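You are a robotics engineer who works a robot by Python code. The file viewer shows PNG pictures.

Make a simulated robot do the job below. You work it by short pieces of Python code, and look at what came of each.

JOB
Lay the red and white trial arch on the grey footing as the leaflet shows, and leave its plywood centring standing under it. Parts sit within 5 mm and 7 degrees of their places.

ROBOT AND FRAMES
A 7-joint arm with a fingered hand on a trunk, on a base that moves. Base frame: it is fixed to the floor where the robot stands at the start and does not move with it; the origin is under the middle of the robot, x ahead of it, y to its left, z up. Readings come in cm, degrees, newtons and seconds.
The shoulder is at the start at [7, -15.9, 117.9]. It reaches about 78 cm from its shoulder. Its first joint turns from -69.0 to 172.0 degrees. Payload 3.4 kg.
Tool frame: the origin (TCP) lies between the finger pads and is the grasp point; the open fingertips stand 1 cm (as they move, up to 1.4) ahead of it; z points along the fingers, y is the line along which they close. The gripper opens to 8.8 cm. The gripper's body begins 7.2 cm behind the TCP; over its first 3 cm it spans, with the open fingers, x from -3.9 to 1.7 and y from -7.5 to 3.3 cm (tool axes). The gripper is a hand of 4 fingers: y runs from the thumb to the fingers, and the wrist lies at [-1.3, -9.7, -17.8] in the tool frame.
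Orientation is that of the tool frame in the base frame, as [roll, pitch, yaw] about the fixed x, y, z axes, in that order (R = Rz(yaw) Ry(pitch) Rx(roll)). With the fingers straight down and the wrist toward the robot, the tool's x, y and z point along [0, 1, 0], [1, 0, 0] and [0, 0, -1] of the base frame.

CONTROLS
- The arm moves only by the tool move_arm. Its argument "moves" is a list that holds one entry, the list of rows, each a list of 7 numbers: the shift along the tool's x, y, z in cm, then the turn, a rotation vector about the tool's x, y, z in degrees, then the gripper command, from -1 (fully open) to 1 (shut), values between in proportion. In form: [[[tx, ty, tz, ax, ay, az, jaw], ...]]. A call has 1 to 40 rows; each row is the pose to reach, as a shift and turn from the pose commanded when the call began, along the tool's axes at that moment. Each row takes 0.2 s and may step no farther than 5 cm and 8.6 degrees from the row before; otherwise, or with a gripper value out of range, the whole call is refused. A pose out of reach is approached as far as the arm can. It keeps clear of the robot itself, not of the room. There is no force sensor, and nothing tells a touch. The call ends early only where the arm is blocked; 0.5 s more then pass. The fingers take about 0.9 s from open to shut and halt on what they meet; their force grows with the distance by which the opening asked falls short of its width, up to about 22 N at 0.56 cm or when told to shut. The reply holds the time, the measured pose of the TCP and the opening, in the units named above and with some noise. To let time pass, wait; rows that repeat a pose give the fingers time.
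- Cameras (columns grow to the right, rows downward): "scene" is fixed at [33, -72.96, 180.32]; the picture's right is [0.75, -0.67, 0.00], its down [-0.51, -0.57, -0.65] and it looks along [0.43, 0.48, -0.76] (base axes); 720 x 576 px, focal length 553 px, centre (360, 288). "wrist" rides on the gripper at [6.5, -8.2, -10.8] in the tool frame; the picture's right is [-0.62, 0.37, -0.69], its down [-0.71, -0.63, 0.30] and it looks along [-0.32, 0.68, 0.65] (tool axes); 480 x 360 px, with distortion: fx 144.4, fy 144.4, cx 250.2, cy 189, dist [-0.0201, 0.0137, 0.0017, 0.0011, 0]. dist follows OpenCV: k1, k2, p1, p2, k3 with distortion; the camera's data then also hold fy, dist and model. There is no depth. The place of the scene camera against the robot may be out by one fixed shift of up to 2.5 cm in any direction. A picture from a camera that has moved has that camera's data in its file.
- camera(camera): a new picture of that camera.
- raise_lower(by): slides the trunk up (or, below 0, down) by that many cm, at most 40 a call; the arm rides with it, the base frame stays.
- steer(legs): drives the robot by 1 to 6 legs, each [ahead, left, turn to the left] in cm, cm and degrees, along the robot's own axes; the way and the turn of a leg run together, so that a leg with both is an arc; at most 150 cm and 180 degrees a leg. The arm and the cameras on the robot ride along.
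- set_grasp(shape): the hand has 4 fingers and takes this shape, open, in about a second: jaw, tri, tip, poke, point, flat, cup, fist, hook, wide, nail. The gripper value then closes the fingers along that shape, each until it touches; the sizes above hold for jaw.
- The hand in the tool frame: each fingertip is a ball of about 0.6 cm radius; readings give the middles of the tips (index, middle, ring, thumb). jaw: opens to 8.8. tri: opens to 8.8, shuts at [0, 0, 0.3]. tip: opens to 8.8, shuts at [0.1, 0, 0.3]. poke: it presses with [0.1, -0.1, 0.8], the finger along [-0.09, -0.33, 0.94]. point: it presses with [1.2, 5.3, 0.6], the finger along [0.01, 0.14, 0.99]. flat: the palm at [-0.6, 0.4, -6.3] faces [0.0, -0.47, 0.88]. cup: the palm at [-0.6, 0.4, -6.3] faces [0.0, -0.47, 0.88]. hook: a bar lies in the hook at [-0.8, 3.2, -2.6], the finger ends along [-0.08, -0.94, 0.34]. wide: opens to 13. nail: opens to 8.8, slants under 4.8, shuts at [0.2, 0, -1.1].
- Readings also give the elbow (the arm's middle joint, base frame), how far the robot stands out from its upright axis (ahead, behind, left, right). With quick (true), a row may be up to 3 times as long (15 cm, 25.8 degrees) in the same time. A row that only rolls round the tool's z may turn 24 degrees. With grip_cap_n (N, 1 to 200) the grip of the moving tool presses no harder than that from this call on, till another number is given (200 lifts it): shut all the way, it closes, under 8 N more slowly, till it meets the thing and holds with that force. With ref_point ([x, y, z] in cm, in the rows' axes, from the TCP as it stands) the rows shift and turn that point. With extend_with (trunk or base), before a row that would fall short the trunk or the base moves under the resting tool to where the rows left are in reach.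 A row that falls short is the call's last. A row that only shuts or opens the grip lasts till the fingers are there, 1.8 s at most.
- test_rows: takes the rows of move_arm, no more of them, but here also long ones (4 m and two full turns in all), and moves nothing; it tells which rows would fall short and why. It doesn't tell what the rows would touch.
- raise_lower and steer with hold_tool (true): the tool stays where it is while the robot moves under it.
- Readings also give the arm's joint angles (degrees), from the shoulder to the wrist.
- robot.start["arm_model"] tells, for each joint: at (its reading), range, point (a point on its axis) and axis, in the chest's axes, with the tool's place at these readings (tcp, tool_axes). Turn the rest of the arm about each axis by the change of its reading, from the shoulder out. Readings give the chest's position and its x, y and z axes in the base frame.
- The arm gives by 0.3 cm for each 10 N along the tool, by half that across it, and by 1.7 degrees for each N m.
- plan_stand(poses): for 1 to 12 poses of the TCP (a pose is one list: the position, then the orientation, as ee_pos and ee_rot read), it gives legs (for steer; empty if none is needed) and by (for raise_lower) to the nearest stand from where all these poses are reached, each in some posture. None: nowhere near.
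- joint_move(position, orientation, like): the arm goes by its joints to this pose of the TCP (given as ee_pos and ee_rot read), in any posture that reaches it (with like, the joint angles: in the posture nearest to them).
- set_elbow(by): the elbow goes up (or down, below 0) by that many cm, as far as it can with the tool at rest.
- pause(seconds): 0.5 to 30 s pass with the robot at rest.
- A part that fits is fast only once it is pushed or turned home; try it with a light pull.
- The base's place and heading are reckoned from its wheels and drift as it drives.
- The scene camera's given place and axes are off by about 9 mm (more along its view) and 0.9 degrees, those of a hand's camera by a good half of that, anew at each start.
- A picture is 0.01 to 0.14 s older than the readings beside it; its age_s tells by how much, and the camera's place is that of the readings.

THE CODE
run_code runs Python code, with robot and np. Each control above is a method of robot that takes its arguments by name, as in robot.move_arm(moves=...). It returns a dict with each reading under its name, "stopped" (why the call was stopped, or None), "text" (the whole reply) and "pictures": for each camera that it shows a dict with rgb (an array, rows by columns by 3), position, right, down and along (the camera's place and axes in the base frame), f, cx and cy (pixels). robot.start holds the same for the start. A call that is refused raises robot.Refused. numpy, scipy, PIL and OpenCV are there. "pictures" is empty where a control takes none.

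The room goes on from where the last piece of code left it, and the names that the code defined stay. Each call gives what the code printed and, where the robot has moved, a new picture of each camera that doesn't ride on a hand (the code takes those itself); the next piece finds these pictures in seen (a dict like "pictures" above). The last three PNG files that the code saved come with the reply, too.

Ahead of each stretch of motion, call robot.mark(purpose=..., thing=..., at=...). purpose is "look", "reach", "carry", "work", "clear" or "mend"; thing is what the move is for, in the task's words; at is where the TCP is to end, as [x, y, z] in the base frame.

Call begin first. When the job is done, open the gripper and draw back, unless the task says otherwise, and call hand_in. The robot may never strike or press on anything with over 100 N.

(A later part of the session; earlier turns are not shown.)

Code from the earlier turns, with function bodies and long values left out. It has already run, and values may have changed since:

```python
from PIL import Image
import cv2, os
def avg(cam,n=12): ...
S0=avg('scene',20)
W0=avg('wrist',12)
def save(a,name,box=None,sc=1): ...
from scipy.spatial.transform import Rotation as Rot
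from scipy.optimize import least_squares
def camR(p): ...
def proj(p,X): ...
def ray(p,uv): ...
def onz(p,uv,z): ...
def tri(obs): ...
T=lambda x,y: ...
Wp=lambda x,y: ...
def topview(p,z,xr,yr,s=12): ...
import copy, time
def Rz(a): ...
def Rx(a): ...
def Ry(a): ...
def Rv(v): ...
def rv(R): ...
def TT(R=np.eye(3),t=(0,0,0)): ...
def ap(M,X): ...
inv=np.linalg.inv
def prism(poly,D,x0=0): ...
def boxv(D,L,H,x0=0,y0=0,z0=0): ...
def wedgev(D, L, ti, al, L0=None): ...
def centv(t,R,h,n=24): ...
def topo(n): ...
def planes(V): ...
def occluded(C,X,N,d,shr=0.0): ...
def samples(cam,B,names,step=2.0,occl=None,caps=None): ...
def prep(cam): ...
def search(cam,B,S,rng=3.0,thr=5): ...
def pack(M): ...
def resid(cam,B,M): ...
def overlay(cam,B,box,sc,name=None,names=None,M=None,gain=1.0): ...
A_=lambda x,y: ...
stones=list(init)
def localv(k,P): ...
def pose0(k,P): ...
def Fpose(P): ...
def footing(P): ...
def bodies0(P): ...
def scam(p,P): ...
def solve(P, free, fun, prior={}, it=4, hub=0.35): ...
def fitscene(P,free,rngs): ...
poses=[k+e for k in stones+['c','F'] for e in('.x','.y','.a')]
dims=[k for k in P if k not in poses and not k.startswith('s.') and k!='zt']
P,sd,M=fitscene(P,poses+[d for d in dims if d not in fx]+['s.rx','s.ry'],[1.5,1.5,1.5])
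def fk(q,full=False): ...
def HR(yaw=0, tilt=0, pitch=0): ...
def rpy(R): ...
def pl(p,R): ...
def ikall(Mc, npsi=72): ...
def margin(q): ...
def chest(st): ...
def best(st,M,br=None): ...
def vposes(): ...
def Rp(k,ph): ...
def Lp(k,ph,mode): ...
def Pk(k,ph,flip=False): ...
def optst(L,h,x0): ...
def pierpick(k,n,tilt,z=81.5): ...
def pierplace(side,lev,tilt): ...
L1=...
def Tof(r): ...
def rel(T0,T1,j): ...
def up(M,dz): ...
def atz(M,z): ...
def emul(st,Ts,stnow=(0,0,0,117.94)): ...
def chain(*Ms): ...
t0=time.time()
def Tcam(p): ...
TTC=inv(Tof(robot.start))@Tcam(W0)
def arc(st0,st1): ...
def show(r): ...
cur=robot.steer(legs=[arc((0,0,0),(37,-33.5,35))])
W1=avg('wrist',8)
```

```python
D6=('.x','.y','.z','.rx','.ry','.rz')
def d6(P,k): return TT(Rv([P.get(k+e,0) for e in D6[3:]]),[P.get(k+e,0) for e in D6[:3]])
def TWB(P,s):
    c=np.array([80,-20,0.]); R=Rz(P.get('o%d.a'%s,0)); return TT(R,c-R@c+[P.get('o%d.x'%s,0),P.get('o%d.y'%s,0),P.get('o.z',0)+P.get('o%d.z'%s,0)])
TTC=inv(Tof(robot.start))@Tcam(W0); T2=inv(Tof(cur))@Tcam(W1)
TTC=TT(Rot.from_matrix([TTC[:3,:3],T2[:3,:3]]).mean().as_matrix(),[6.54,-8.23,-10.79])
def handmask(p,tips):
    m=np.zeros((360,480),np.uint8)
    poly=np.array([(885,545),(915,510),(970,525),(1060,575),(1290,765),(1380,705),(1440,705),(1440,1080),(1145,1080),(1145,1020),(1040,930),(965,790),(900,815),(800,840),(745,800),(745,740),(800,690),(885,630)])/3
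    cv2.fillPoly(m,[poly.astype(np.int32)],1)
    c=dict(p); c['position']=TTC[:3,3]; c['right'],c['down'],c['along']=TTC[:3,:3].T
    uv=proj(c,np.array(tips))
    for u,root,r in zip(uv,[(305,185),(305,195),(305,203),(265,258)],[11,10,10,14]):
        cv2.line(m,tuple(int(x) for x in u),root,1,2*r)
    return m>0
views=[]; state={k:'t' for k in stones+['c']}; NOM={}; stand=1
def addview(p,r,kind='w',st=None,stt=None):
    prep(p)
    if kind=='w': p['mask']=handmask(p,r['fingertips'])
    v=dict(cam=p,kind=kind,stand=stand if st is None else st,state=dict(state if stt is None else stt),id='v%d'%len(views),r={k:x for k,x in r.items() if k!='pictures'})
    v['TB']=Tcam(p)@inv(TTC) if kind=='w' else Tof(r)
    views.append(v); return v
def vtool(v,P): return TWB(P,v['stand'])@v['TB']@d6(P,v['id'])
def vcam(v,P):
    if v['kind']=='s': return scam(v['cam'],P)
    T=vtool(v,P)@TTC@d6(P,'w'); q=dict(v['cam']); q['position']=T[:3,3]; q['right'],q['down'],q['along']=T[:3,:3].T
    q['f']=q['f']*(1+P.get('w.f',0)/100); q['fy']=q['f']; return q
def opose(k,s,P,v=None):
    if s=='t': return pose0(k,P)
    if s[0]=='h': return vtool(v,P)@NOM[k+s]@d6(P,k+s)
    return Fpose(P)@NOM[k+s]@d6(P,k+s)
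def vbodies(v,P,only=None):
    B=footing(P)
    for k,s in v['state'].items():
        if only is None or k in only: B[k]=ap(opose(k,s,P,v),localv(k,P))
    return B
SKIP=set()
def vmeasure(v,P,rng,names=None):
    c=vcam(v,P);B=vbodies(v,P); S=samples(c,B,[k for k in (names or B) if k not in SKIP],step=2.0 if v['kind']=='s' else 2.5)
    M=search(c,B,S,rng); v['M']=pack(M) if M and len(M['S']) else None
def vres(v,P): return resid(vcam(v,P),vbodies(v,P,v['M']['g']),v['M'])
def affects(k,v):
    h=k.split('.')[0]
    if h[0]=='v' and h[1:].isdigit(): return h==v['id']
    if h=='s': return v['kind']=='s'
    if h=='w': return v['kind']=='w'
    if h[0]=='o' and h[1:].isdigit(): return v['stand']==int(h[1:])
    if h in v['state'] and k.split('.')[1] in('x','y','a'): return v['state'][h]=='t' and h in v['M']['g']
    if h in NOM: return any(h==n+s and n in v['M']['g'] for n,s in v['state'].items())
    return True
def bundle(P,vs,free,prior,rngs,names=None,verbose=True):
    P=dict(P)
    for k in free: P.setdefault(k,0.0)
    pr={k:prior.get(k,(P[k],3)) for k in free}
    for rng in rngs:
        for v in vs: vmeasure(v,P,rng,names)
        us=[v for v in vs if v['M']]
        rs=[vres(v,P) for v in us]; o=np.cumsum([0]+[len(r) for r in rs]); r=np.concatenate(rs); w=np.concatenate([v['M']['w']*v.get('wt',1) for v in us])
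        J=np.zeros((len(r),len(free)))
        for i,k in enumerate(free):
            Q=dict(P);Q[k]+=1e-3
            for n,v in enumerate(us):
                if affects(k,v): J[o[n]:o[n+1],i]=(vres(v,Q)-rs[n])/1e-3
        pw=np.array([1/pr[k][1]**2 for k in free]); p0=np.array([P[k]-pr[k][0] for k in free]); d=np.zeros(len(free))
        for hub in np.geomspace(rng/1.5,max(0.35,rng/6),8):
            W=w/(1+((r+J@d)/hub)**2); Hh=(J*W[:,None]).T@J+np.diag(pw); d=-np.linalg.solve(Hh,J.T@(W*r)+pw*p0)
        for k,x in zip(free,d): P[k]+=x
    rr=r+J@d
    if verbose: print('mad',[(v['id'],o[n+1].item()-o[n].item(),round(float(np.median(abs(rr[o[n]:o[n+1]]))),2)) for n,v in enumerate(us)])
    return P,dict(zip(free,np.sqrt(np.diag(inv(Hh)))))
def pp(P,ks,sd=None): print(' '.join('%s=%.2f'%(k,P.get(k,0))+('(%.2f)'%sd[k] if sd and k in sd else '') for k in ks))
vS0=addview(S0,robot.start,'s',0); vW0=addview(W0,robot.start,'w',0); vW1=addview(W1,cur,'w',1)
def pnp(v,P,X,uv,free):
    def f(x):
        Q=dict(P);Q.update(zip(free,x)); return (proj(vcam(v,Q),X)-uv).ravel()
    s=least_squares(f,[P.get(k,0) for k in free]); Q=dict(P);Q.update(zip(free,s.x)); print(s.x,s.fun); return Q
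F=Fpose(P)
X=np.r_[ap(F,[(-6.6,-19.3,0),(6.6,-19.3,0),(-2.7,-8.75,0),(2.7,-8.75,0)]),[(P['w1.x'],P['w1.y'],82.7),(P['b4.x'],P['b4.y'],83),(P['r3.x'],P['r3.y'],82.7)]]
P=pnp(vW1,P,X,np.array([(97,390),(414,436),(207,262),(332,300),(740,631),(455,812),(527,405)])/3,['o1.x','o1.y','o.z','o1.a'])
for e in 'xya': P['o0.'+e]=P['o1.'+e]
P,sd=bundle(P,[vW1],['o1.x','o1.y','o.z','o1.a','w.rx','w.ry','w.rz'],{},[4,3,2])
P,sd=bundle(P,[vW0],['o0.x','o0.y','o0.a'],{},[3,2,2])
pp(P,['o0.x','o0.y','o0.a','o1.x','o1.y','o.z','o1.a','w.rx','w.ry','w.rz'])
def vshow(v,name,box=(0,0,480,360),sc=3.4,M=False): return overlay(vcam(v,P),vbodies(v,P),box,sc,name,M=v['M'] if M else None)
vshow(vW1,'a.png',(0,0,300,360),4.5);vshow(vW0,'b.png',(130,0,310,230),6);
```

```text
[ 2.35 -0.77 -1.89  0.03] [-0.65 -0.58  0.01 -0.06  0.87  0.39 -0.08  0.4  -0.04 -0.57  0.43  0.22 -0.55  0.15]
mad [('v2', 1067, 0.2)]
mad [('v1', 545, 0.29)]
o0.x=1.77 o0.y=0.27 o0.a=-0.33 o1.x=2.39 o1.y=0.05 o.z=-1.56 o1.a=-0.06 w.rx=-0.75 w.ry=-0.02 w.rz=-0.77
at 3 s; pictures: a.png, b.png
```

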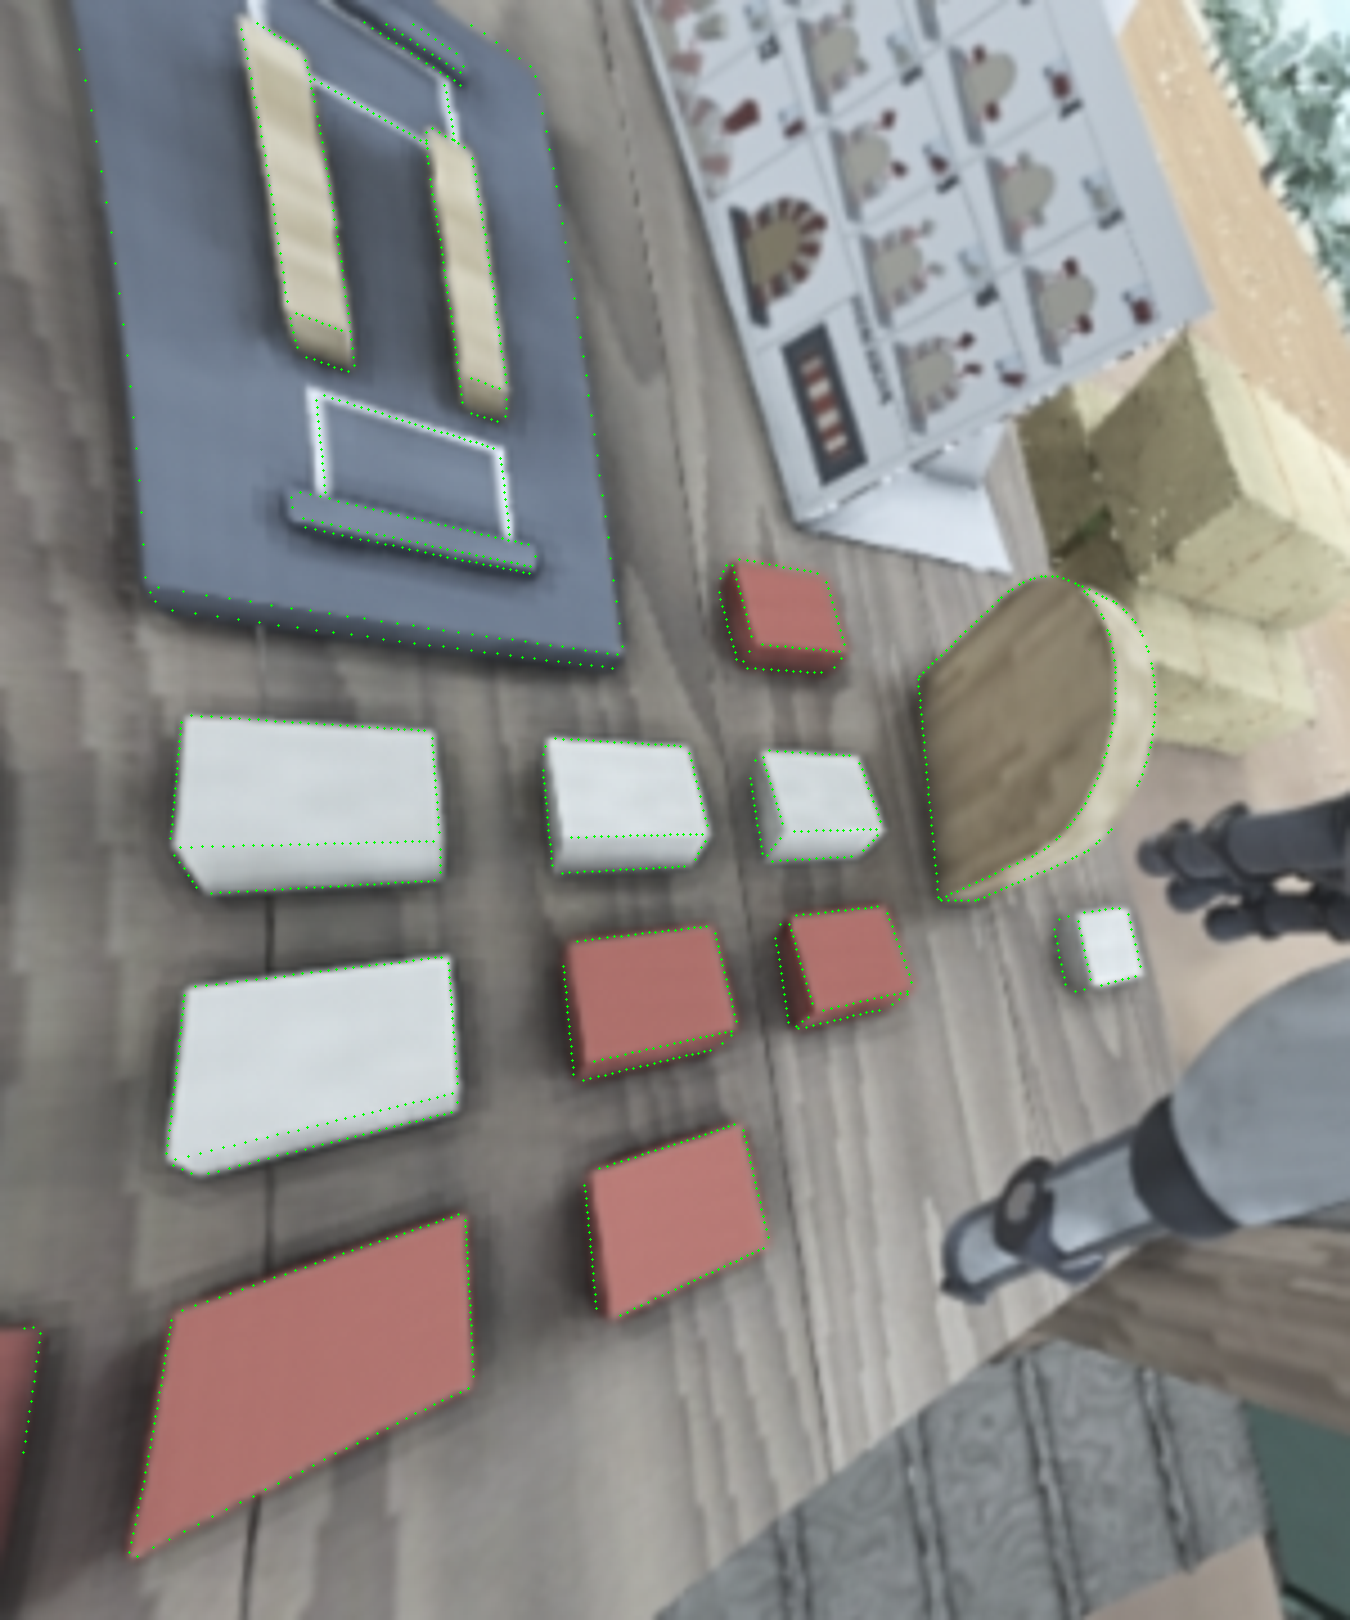

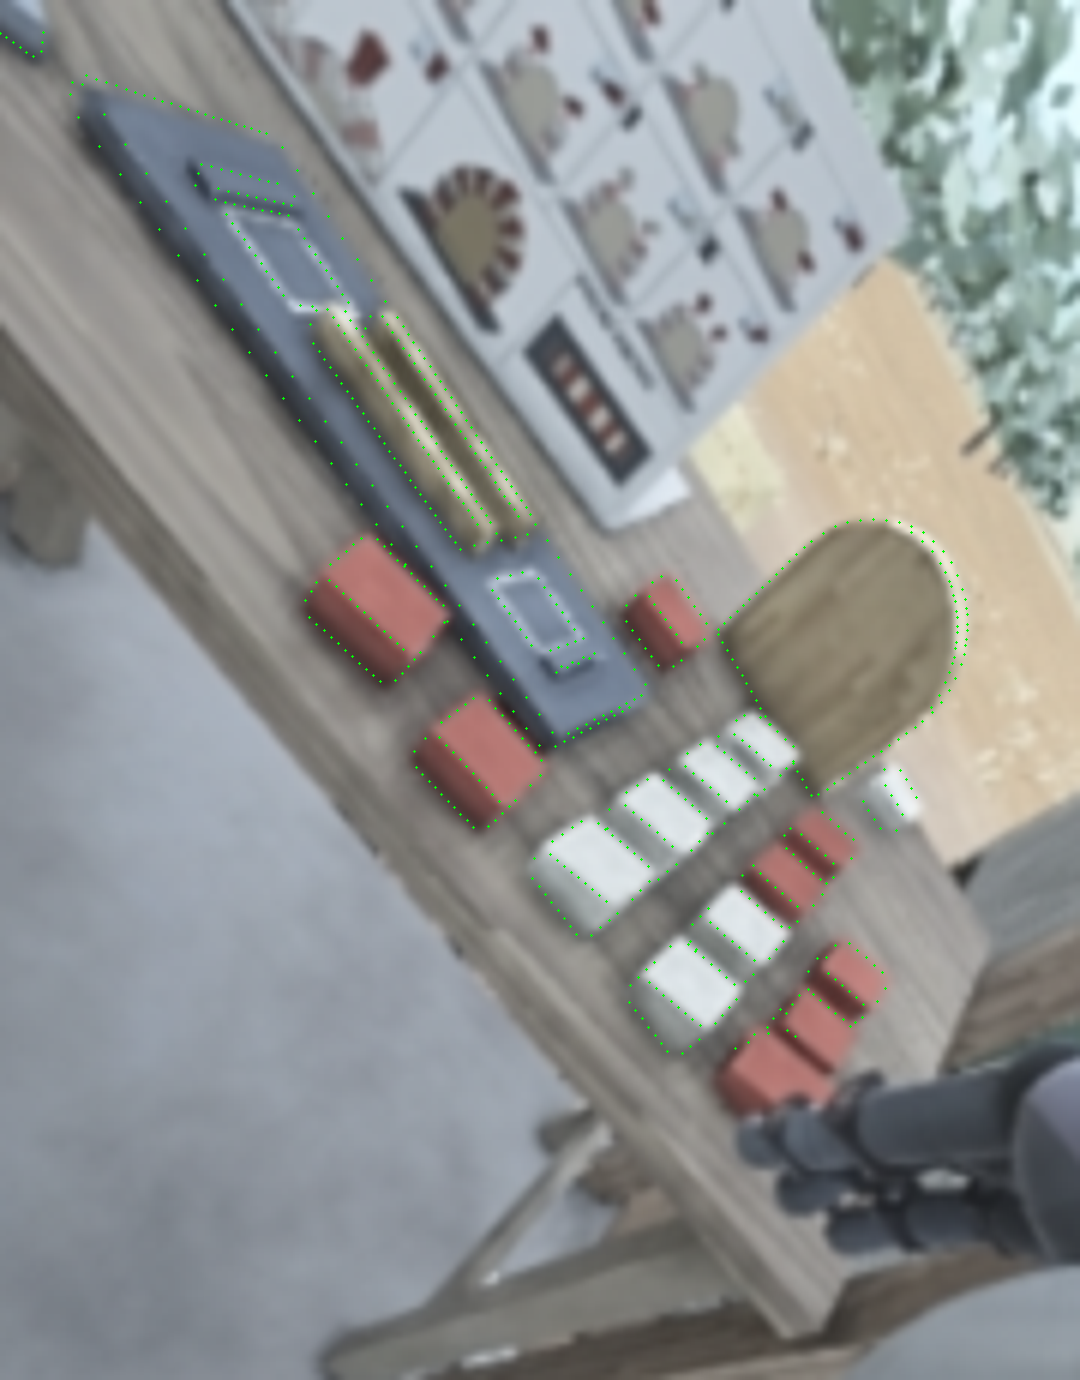

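```python
WEX=['w'+e for e in D6]
prior={**{k:(0,0.4) for k in WEX[:3]},**{k:(0,0.7) for k in WEX[3:]},'s.z':(0,2),'s.rx':(0,1),'s.ry':(0,1),'st.h':(0.6,0.1),'st.w':(1.2,0.1),'st.D':(7,0.2)}
dimsf=[d for d in dims if d!='sq.o']
P,sd=bundle(P,views,poses+dimsf+['s.rx','s.ry','o0.x','o0.y','o0.a','o1.x','o1.y','o.z','o1.a']+WEX[3:],prior,[2.5,2,1.5,1.5])
pp(P,dimsf+['s.rx','s.ry','o0.x','o0.y','o0.a','o1.x','o1.y','o.z','o1.a']+WEX,sd)
def jw(w): return float(np.clip(1-w/4.4,-1,1))
JAW=-1.0
def mkrows(T0,wps,j0,smooth=2.0):
    # wps: (pose, jaw, cm per row)
    Ts=[T0]+[w[0] for w in wps]; js=[j0]+[w[1] for w in wps]; ts=[0]
    for a,b,w in zip(Ts[:-1],Ts[1:],wps):
        d=np.linalg.norm(a[:3,3]-b[:3,3]); an=np.linalg.norm(rv(a[:3,:3].T@b[:3,:3]))
        ts.append(ts[-1]+max(d/w[2],an/min(8.2,w[2]*3),0.3))
    from scipy.spatial.transform import Slerp
    n=int(np.ceil(ts[-1]+smooth-0.25)); ts=np.array(ts)*max(1,(n-smooth)/ts[-1])
    sl=Slerp(ts,Rot.from_matrix([T[:3,:3] for T in Ts])); ps=np.array([T[:3,3] for T in Ts]); out=[]
    for i in range(1,n+1):
        t=np.clip(i-np.linspace(0,smooth,21),0,ts[-1]) if i<n else np.array([ts[-1]])
        out.append((TT(sl(t).mean().as_matrix(),[np.interp(t,ts,ps[:,c]).mean() for c in range(3)]),float(np.interp(t,ts,js).mean())))
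    return out
def toolB():
    p=robot.camera(camera='wrist')['pictures']['wrist']; return Tcam(p)@inv(TTC)
def toolW(): return TWB(P,stand)@toolB()
def plan(wps,smooth=2.0):
    T0=toolW(); L=mkrows(T0,wps,JAW,smooth); return [rel(T0,T,j) for T,j in L],L
def go(wps,smooth=2.0,test=True,**kw):
    global cur,JAW
    rows,L=plan(wps,smooth)
    if test:
        t=robot.test_rows(moves=[rows])['text'].split('\n')[0]
        if 'every row' not in t: raise RuntimeError(t)
    cur=robot.move_arm(moves=[rows],**kw); JAW=rows[-1][6]
    print(len(rows),'rows;',end=' '); show(cur)
    E=inv(wps[-1][0])@toolW(); print('  off',E[:3,3],rv(E[:3,:3]))
    if cur['stopped']: print(cur['text']); raise RuntimeError('stopped')
def mark(purpose,thing,T): robot.mark(purpose=purpose,thing=thing,at=[float(round(x,1)) for x in (inv(TWB(P,stand))@T)[:3,3]])
def look(n=6): return addview(avg('wrist',n),cur,'w')
top=P['zt']+P['c.h']+P['c.R']
Tp=TT(HR(P['c.a']),(P['c.x'],P['c.y'],top+3.5))
mark('reach','plywood centring',up(Tp,-6.5))
go([(up(Tp,1.5),jw(6),4.0),(Tp,jw(6),2)])
v=look(); vshow(v,'a.png');
```

```text
mad [('v0', 2030, 0.13), ('v1', 535, 0.25), ('v2', 1036, 0.12)]
F.D=13.13(0.05) F.L=38.57(0.14) F.H=2.01(0.08) ra.L=14.19(0.14) ra.w=1.45(0.03) ra.h=2.19(0.05) ra.g=3.19(0.04) st.D=6.99(0.11) st.w=1.34(0.05) st.h=0.70(0.05) st.y=14.40(0.06) sq.D=5.40(0.05) sq.i=8.77(0.05) c.t=3.05(0.05) c.R=8.52(0.05) c.h=10.83(0.10) p.D=5.57(0.05) p.L=5.56(0.04) p.H=3.00(0.08) g.D=5.80(0.15) g.L=6.04(0.16) g.H=2.21(0.20) v.D=5.58(0.02) v.L=5.56(0.03) v.t=2.30(0.07) v.al=16.06(0.50) k.L=7.33(0.07) s.rx=0.87(0.15) s.ry=0.74(0.14) o0.x=1.52(0.31) o0.y=0.34(0.73) o0.a=-0.38(0.66) o1.x=2.33(0.46) o1.y=0.14(0.25) o.z=-1.53(0.08) o1.a=0.08(0.65) w.x=0.00 w.y=0.00 w.z=0.00 w.rx=-0.44(0.45) w.ry=-0.17(0.22) w.rz=-0.40(0.43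)
9 rows; None 6.2 [100.8, -38.18, 104.22] [-179.8, 0.2, 80.1] 6.17 [128.1, -15.3, -55.8, 103.8, -97.3, 32.2, 137.1] el [67.16, -24.57, 133.88] [36.77, -32.97, 35.5] [36.85, -33.12, 117.92]
  off [0.   0.08 0.18] [ 0.06 -0.1   0.09]
at 6 s; pictures: scene, a.png
```

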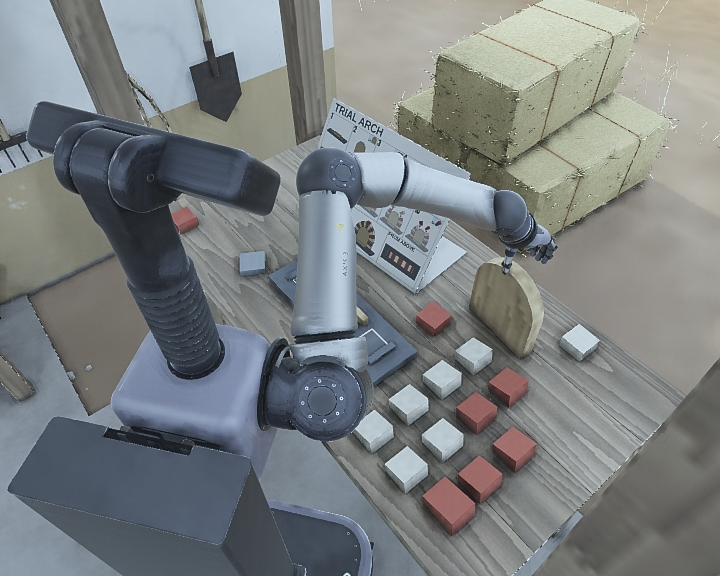

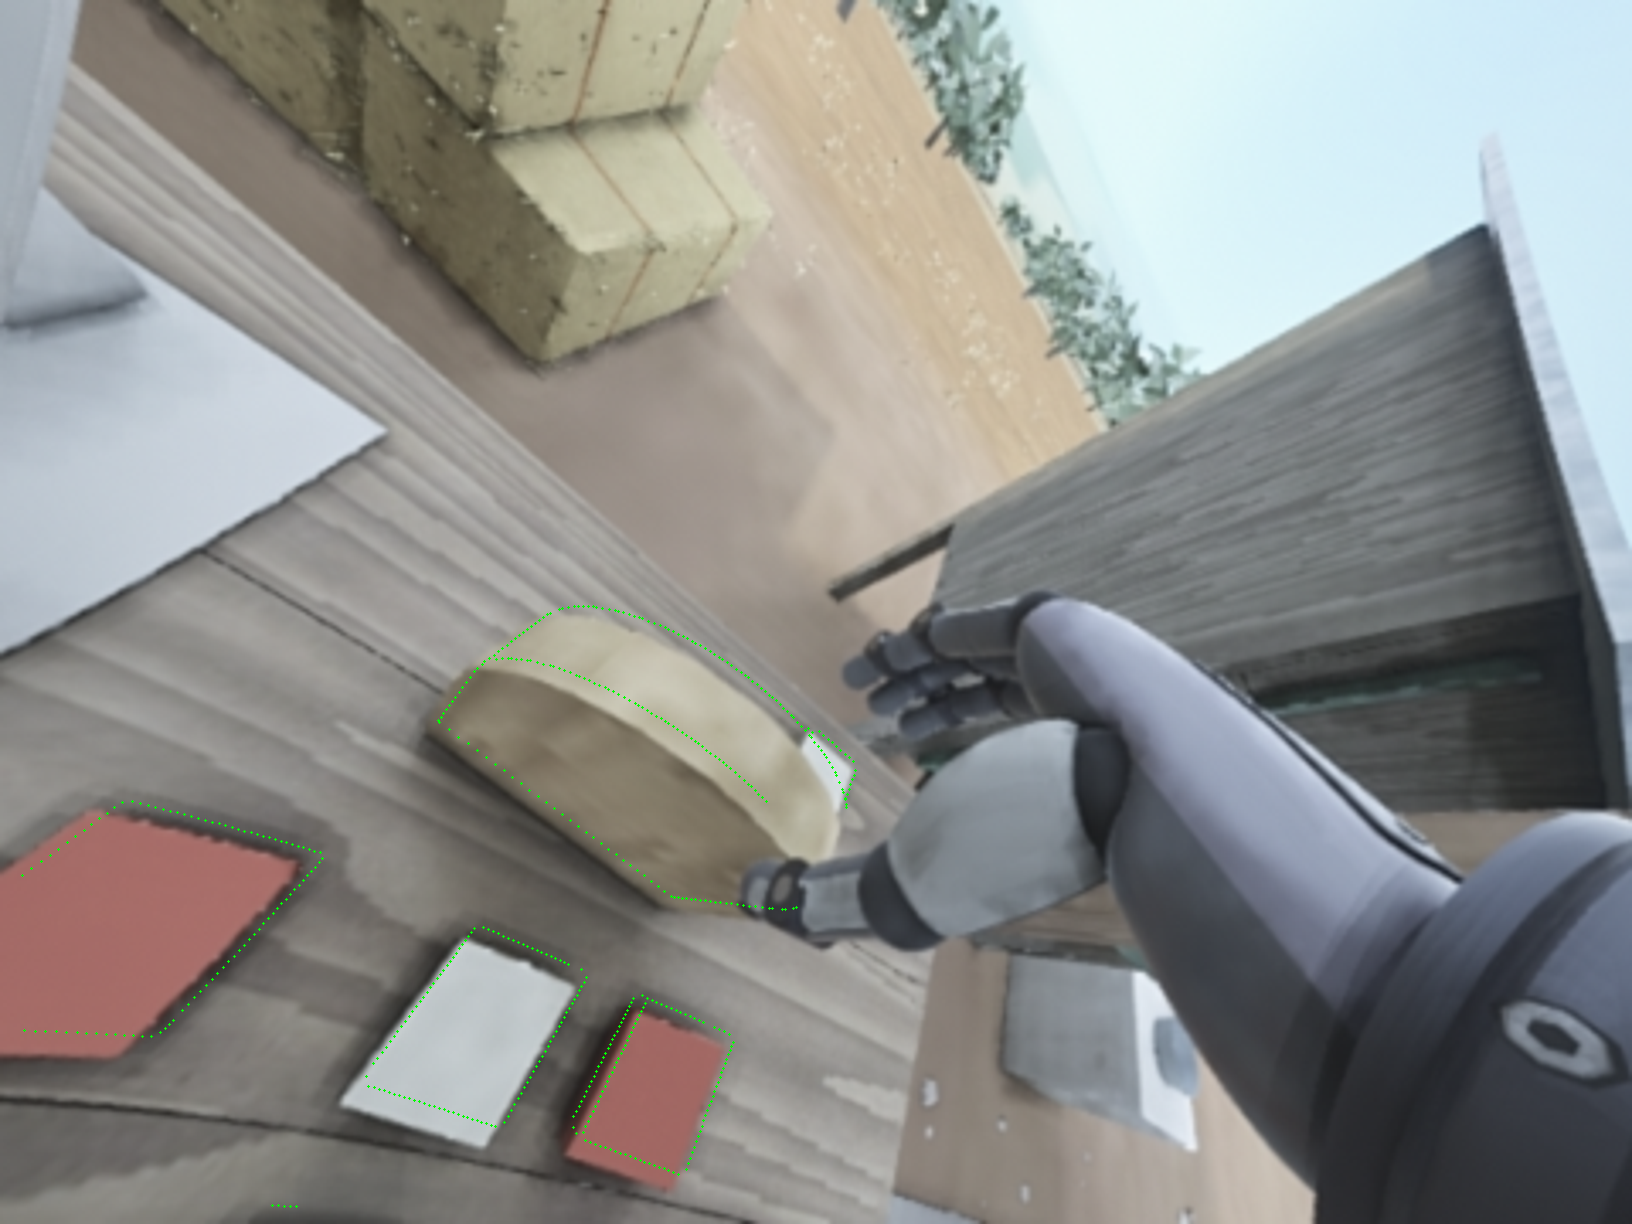

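```python
def vk(v): return [v['id']+e for e in D6]
def vprior(vs,a=0.04,b=0.08): return {k:(0,a if i<3 else b) for v in vs for i,k in enumerate(vk(v))}
P,sd=bundle(P,[v],vk(v)[:3],{},[8,6,4,3]); P,sd=bundle(P,[v],vk(v),vprior([v],1,1),[3,2]); pp(P,vk(v))
ALL=poses+dimsf+['s.rx','s.ry','s.z','o0.x','o0.y','o0.a','o1.x','o1.y','o.z','o1.a']+WEX
wv=[x for x in views if x['kind']=='w']
P,sd=bundle(P,views,ALL+sum([vk(x) for x in wv],[]),{**prior,**vprior(wv)},[2,2,1.5,1.5,1.5])
pp(P,ALL[len(poses):],sd); pp(P,['c.x','c.y','c.a','F.x','F.y','F.a']+vk(v),sd)
def tipshow(v,box=(190,160,310,300),sc=7):
    c=vcam(v,P); im=overlay(c,vbodies(v,P),box,sc,gain=1.3); X=ap(vtool(v,P),v['r']['fingertips'])
    for x in X:
        dn=x-c['position']; dn/=np.linalg.norm(dn); a=np.cross(dn,[0,0,1.]); a/=np.linalg.norm(a); b=np.cross(dn,a); th=np.linspace(0,6.28,40)[:,None]
        for u in (proj(c,np.r_[[x],x+0.6*(np.cos(th)*a+np.sin(th)*b)])-box[:2])*sc: cv2.circle(im,(int(u[0]),int(u[1])),1,(255,0,0),-1)
    return im
Image.fromarray(np.hstack([tipshow(vW1),tipshow(v)])).save('b.png'); vshow(v,'a.png'); print(v['r']['fingertips'])
```

```text
mad [('v3', 377, 0.38)]
mad [('v3', 365, 0.29)]
v3.x=-0.05 v3.y=0.74 v3.z=0.05 v3.rx=0.30 v3.ry=-0.35 v3.rz=-0.16
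mad [('v0', 2020, 0.13), ('v1', 530, 0.24), ('v2', 1035, 0.13), ('v3', 355, 0.14)]
F.D=13.11(0.09) F.L=38.46(0.25) F.H=1.89(0.08) ra.L=14.15(0.16) ra.w=1.45(0.03) ra.h=2.20(0.05) ra.g=3.19(0.04) st.D=6.98(0.11) st.w=1.35(0.05) st.h=0.71(0.05) st.y=14.36(0.10) sq.D=5.40(0.06) sq.i=8.74(0.07) c.t=3.04(0.04) c.R=8.49(0.06) c.h=10.75(0.10) p.D=5.55(0.05) p.L=5.53(0.05) p.H=2.83(0.06) g.D=5.78(0.15) g.L=6.03(0.16) g.H=2.20(0.20) v.D=5.56(0.04) v.L=5.55(0.04) v.t=2.26(0.06) v.al=16.16(0.45) k.L=7.31(0.08) s.rx=0.91(0.15) s.ry=0.67(0.14) s.z=-0.44(0.69) o0.x=1.54(0.45) o0.y=-0.74(0.43) o0.a=-0.97(0.47) o1.x=2.76(0.59) o1.y=-0.28(0.33) o.z=-1.61(0.46) o1.a=-0.65(0.44) w.x=-0.12(0.33) w.y=-0.39(0.31) w.z=0.06(0.33) w.rx=-0.03(0.31) w.ry=-0.42(0.16) w.rz=-0.88(0.30)
c.x=103.01(0.45) c.y=-37.94(0.30) c.a=-9.79(0.21) F.x=79.05(0.33) F.y=-11.17(0.45) F.a=-3.36(0.10) v3.x=-0.00(0.04) v3.y=0.01(0.04) v3.z=-0.01(0.04) v3.rx=0.01(0.07) v3.ry=-0.01(0.08) v3.rz=-0.01(0.07)
[[0.58, 3.53, 0.45], [-0.88, 3.68, 0.22], [-2.24, 3.69, 0.0], [-0.07, -3.71, 0.32]]
at 6 s; pictures: b.png, a.png
```

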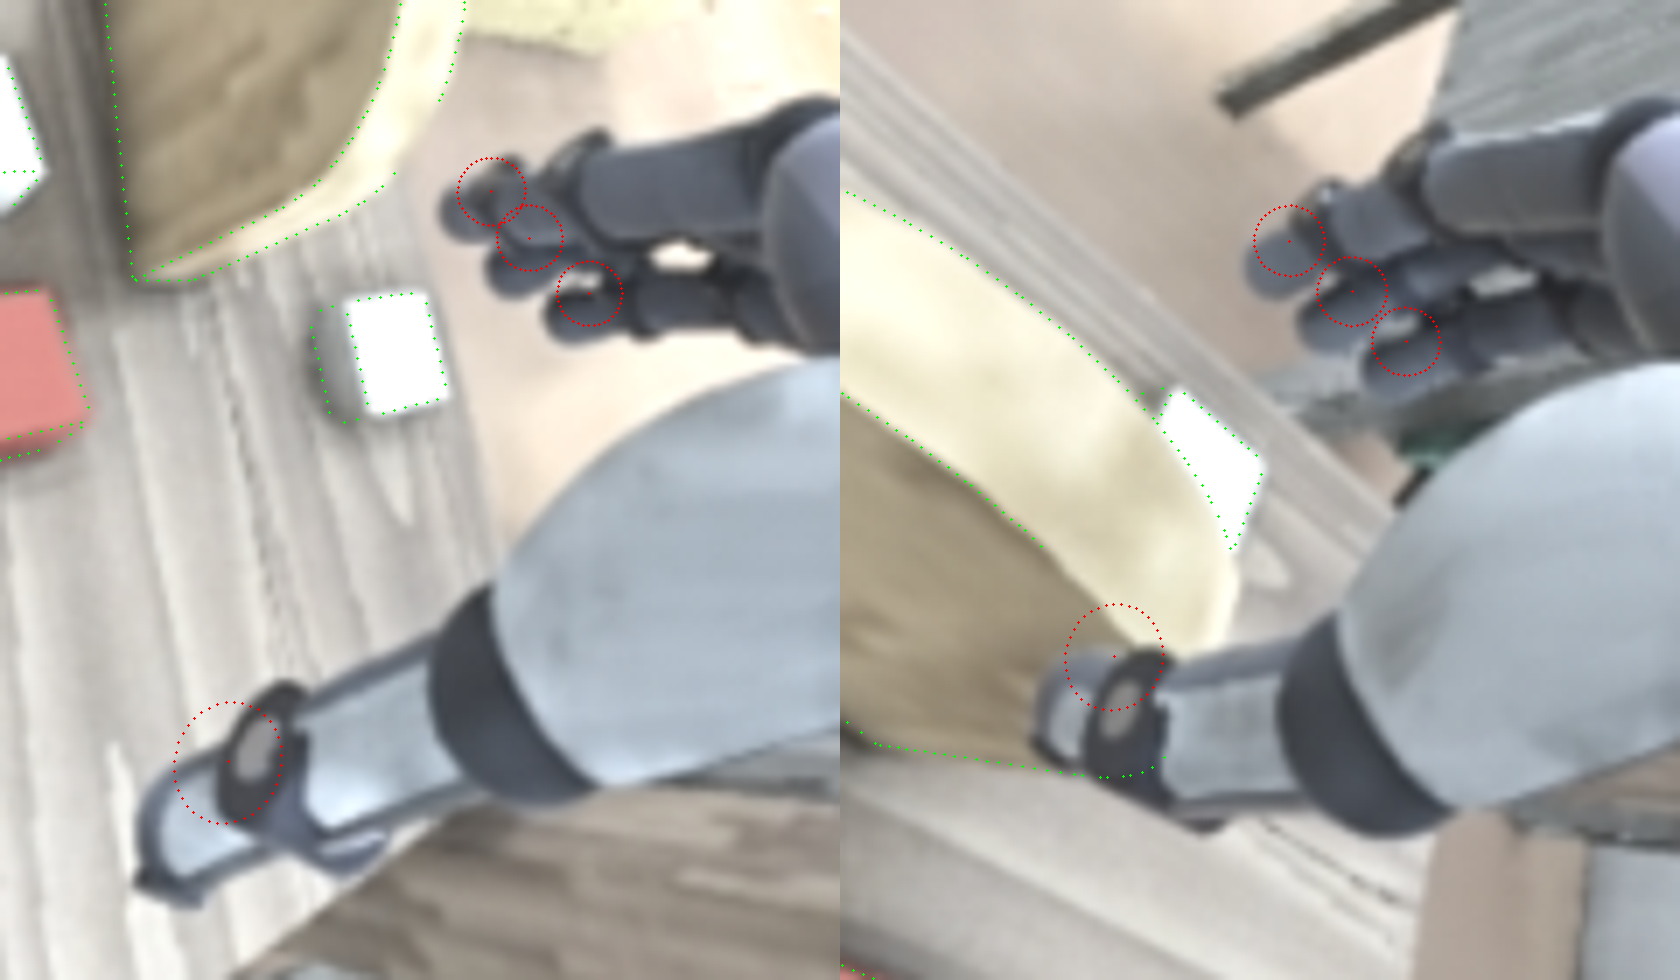

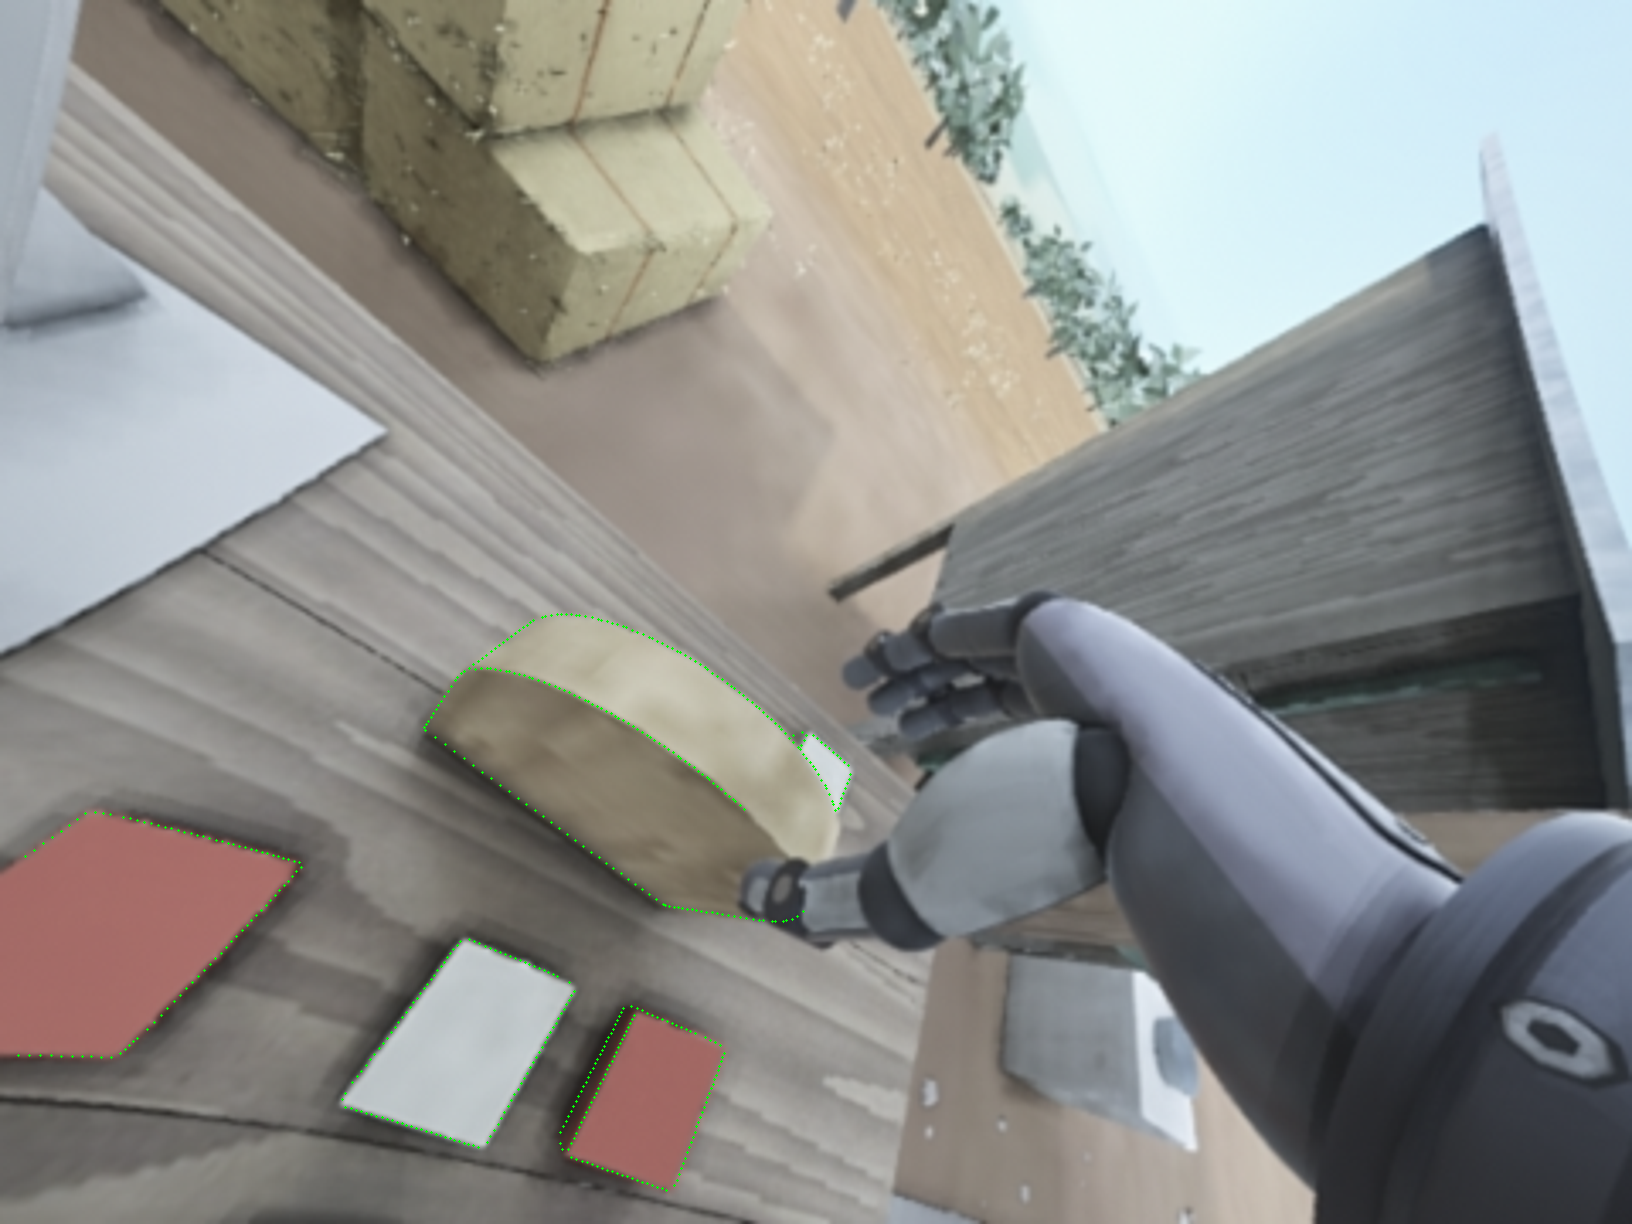

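```python
TIPS=[]
for vv,L in((vW1,[(473,210),(517,265),(577,315),(193,835)]),(v,[(437,265),(488,322),(555,368),(242,705)])):
    for X,u,w in zip(vv['r']['fingertips'],L,[0.3,0.3,0.3,0.03]): TIPS.append((X,np.array(u)/7+[190,160],w))
def tipres(P):
    T=TTC@d6(P,'w'); q=dict(W0); q['position']=T[:3,3]; q['right'],q['down'],q['along']=T[:3,:3].T
    return ((proj(q,np.array([t[0] for t in TIPS]))-np.array([t[1] for t in TIPS]))*np.sqrt([t[2] for t in TIPS])[:,None]).ravel()
def bundle(P,vs,free,prior,rngs,names=None,verbose=True,extra=None):
    P=dict(P)
    for k in free: P.setdefault(k,0.0)
    pr={k:prior.get(k,(P[k],3)) for k in free}
    for rng in rngs:
        for v in vs: vmeasure(v,P,rng,names)
        us=[v for v in vs if v['M']]
        rs=[vres(v,P) for v in us]; o=np.cumsum([0]+[len(r) for r in rs]); r=np.concatenate(rs); w=np.concatenate([v['M']['w']*v.get('wt',1) for v in us])
        J=np.zeros((len(r),len(free))); re=extra(P) if extra else np.zeros(0); Je=np.zeros((len(re),len(free)))
        for i,k in enumerate(free):
            Q=dict(P);Q[k]+=1e-3
            for n,v in enumerate(us):
                if affects(k,v): J[o[n]:o[n+1],i]=(vres(v,Q)-rs[n])/1e-3
            if extra: Je[:,i]=(extra(Q)-re)/1e-3
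        pw=np.array([1/pr[k][1]**2 for k in free]); p0=np.array([P[k]-pr[k][0] for k in free]); d=np.zeros(len(free))
        for hub in np.geomspace(rng/1.5,max(0.35,rng/6),8):
            W=w/(1+((r+J@d)/hub)**2); Hh=(J*W[:,None]).T@J+np.diag(pw)+Je.T@Je; d=-np.linalg.solve(Hh,J.T@(W*r)+pw*p0+Je.T@re)
        for k,x in zip(free,d): P[k]+=x
    rr=r+J@d
    if verbose: print('mad',[(v['id'],o[n+1].item()-o[n].item(),round(float(np.median(abs(rr[o[n]:o[n+1]]))),2)) for n,v in enumerate(us)])
    return P,dict(zip(free,np.sqrt(np.diag(inv(Hh)))))
prior.update({k:(0,0.6) for k in WEX[:3]})
P,sd=bundle(P,views,ALL+sum([vk(x) for x in wv],[]),{**prior,**vprior(wv)},[2,2,1.5,1.5,1.5],extra=tipres)
pp(P,ALL[len(poses):],sd); pp(P,['c.x','c.y','c.a','F.x','F.y','F.a']+vk(v),sd); print(tipres(P))
print(inv(toolW())@pose0('c',P))
Image.fromarray(np.hstack([tipshow(vW1),tipshow(v)])).save('b.png')
```

```text
mad [('v0', 2019, 0.13), ('v1', 529, 0.25), ('v2', 1035, 0.13), ('v3', 355, 0.14)]
F.D=13.10(0.08) F.L=38.40(0.23) F.H=1.87(0.08) ra.L=14.13(0.15) ra.w=1.45(0.03) ra.h=2.20(0.05) ra.g=3.18(0.04) st.D=6.98(0.11) st.w=1.35(0.05) st.h=0.71(0.05) st.y=14.34(0.09) sq.D=5.39(0.06) sq.i=8.73(0.07) c.t=3.03(0.04) c.R=8.48(0.05) c.h=10.74(0.09) p.D=5.54(0.04) p.L=5.52(0.05) p.H=2.82(0.06) g.D=5.77(0.15) g.L=6.02(0.16) g.H=2.19(0.20) v.D=5.55(0.03) v.L=5.55(0.04) v.t=2.26(0.06) v.al=16.19(0.45) k.L=7.30(0.08) s.rx=0.88(0.15) s.ry=0.65(0.14) s.z=-0.54(0.62) o0.x=0.89(0.36) o0.y=-0.32(0.38) o0.a=-0.24(0.35) o1.x=2.06(0.55) o1.y=-0.76(0.26) o.z=-1.95(0.16) o1.a=0.11(0.30) w.x=0.09(0.10) w.y=-0.99(0.13) w.z=0.11(0.30) w.rx=-0.56(0.21) w.ry=-0.18(0.13) w.rz=-0.42(0.22)
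c.x=102.96(0.41) c.y=-38.03(0.28) c.a=-9.79(0.21) F.x=79.03(0.30) F.y=-11.30(0.42) F.a=-3.35(0.10) v3.x=0.00(0.04) v3.y=-0.00(0.04) v3.z=-0.01(0.04) v3.rx=0.02(0.07) v3.ry=0.00(0.08) v3.rz=-0.01(0.07)
[ 0.19  0.41 -0.18 -0.36 -0.17  0.    0.43 -0.72 -0.31  0.13  0.67 -0.49 -0.31 -0.26  0.37 -0.21]
[[-0.    1.   -0.    0.81]
 [ 1.    0.   -0.   -0.08]
 [-0.   -0.   -1.   22.24]
 [ 0.    0.    0.    1.  ]]
at 6 s; pictures: b.png
```

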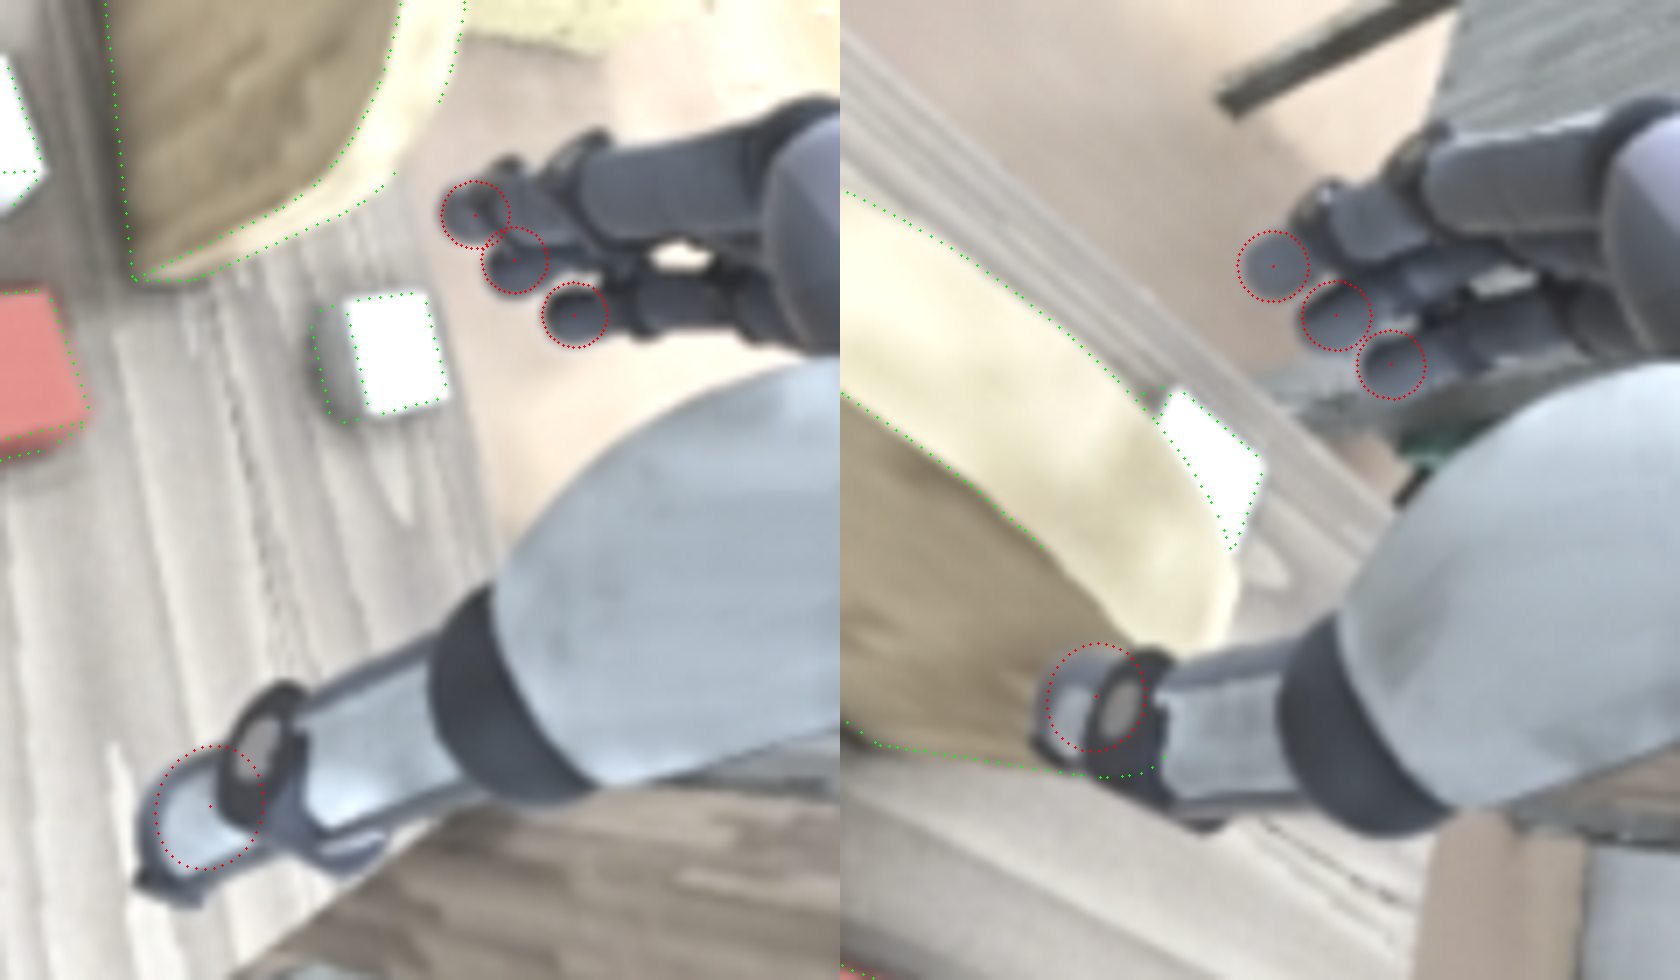

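```python
def grip(T,wopen,pre=[],cap=None,v=2.0):
    global cur,JAW
    rows,L=plan(pre+[(T,jw(wopen),v)],smooth=1.5)
    t=robot.test_rows(moves=[rows])['text'].split('\n')[0]
    if 'every row' not in t: raise RuntimeError(t)
    rows=rows+[rows[-1]]+[rows[-1][:6]+[1.0]]
    cur=robot.move_arm(moves=[rows],**({'grip_cap_n':cap} if cap else {})); JAW=1.0; show(cur); print(cur['fingertips'])
    E=inv(T)@toolW(); print('  off',E[:3,3],rv(E[:3,:3]))
    if cur['stopped']: print(cur['text']); raise RuntimeError('stopped')
def hold(k,n=''):
    s='h'+n; NOM[k+s]=inv(toolW())@opose(k,state[k],P); state[k]=s
    for e in D6: P[k+s+e]=0.0
def hk(k): return [k+state[k]+e for e in D6]
top=P['zt']+P['c.h']+P['c.R']
Tg=TT(HR(P['c.a']),(P['c.x'],P['c.y'],top-3.2))@TT(t=(0.2,0,0))
mark('reach','plywood centring',Tg)
grip(Tg,4.6,pre=[(up(Tg,4),jw(5.6),2)])
hold('c'); v=look()
P,sd=bundle(P,[v],hk('c')+vk(v),vprior([v],0.1,0.15),[3,2,1.5]); pp(P,hk('c')+vk(v),sd)
vshow(v,'a.png');
```

```text
None 9.5 [100.91, -37.13, 98.16] [-179.8, 0.2, 80.4] 2.1 [125.4, -10.7, -46.7, 103.8, -85.9, 22.5, 125.9] el [69.27, -25.71, 132.56] [36.77, -32.97, 35.5] [36.86, -33.12, 117.96]
[[0.53, 1.59, 0.33], [-1.04, 1.69, 0.24], [-2.29, 1.67, -0.06], [-0.04, -1.99, 0.2]]
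  off [-0.05 -0.07 -0.22] [ 0.17 -0.18 -0.28]
mad [('v4', 355, 0.17)]
ch.x=-0.16(0.04) ch.y=-0.04(0.10) ch.z=0.25(0.08) ch.rx=0.32(0.59) ch.ry=-0.96(0.15) ch.rz=-0.40(0.24) v4.x=0.12(0.04) v4.y=0.09(0.04) v4.z=0.09(0.04) v4.rx=-0.08(0.13) v4.ry=0.10(0.13) v4.rz=-0.00(0.08)
at 10 s; pictures: scene, a.png
```

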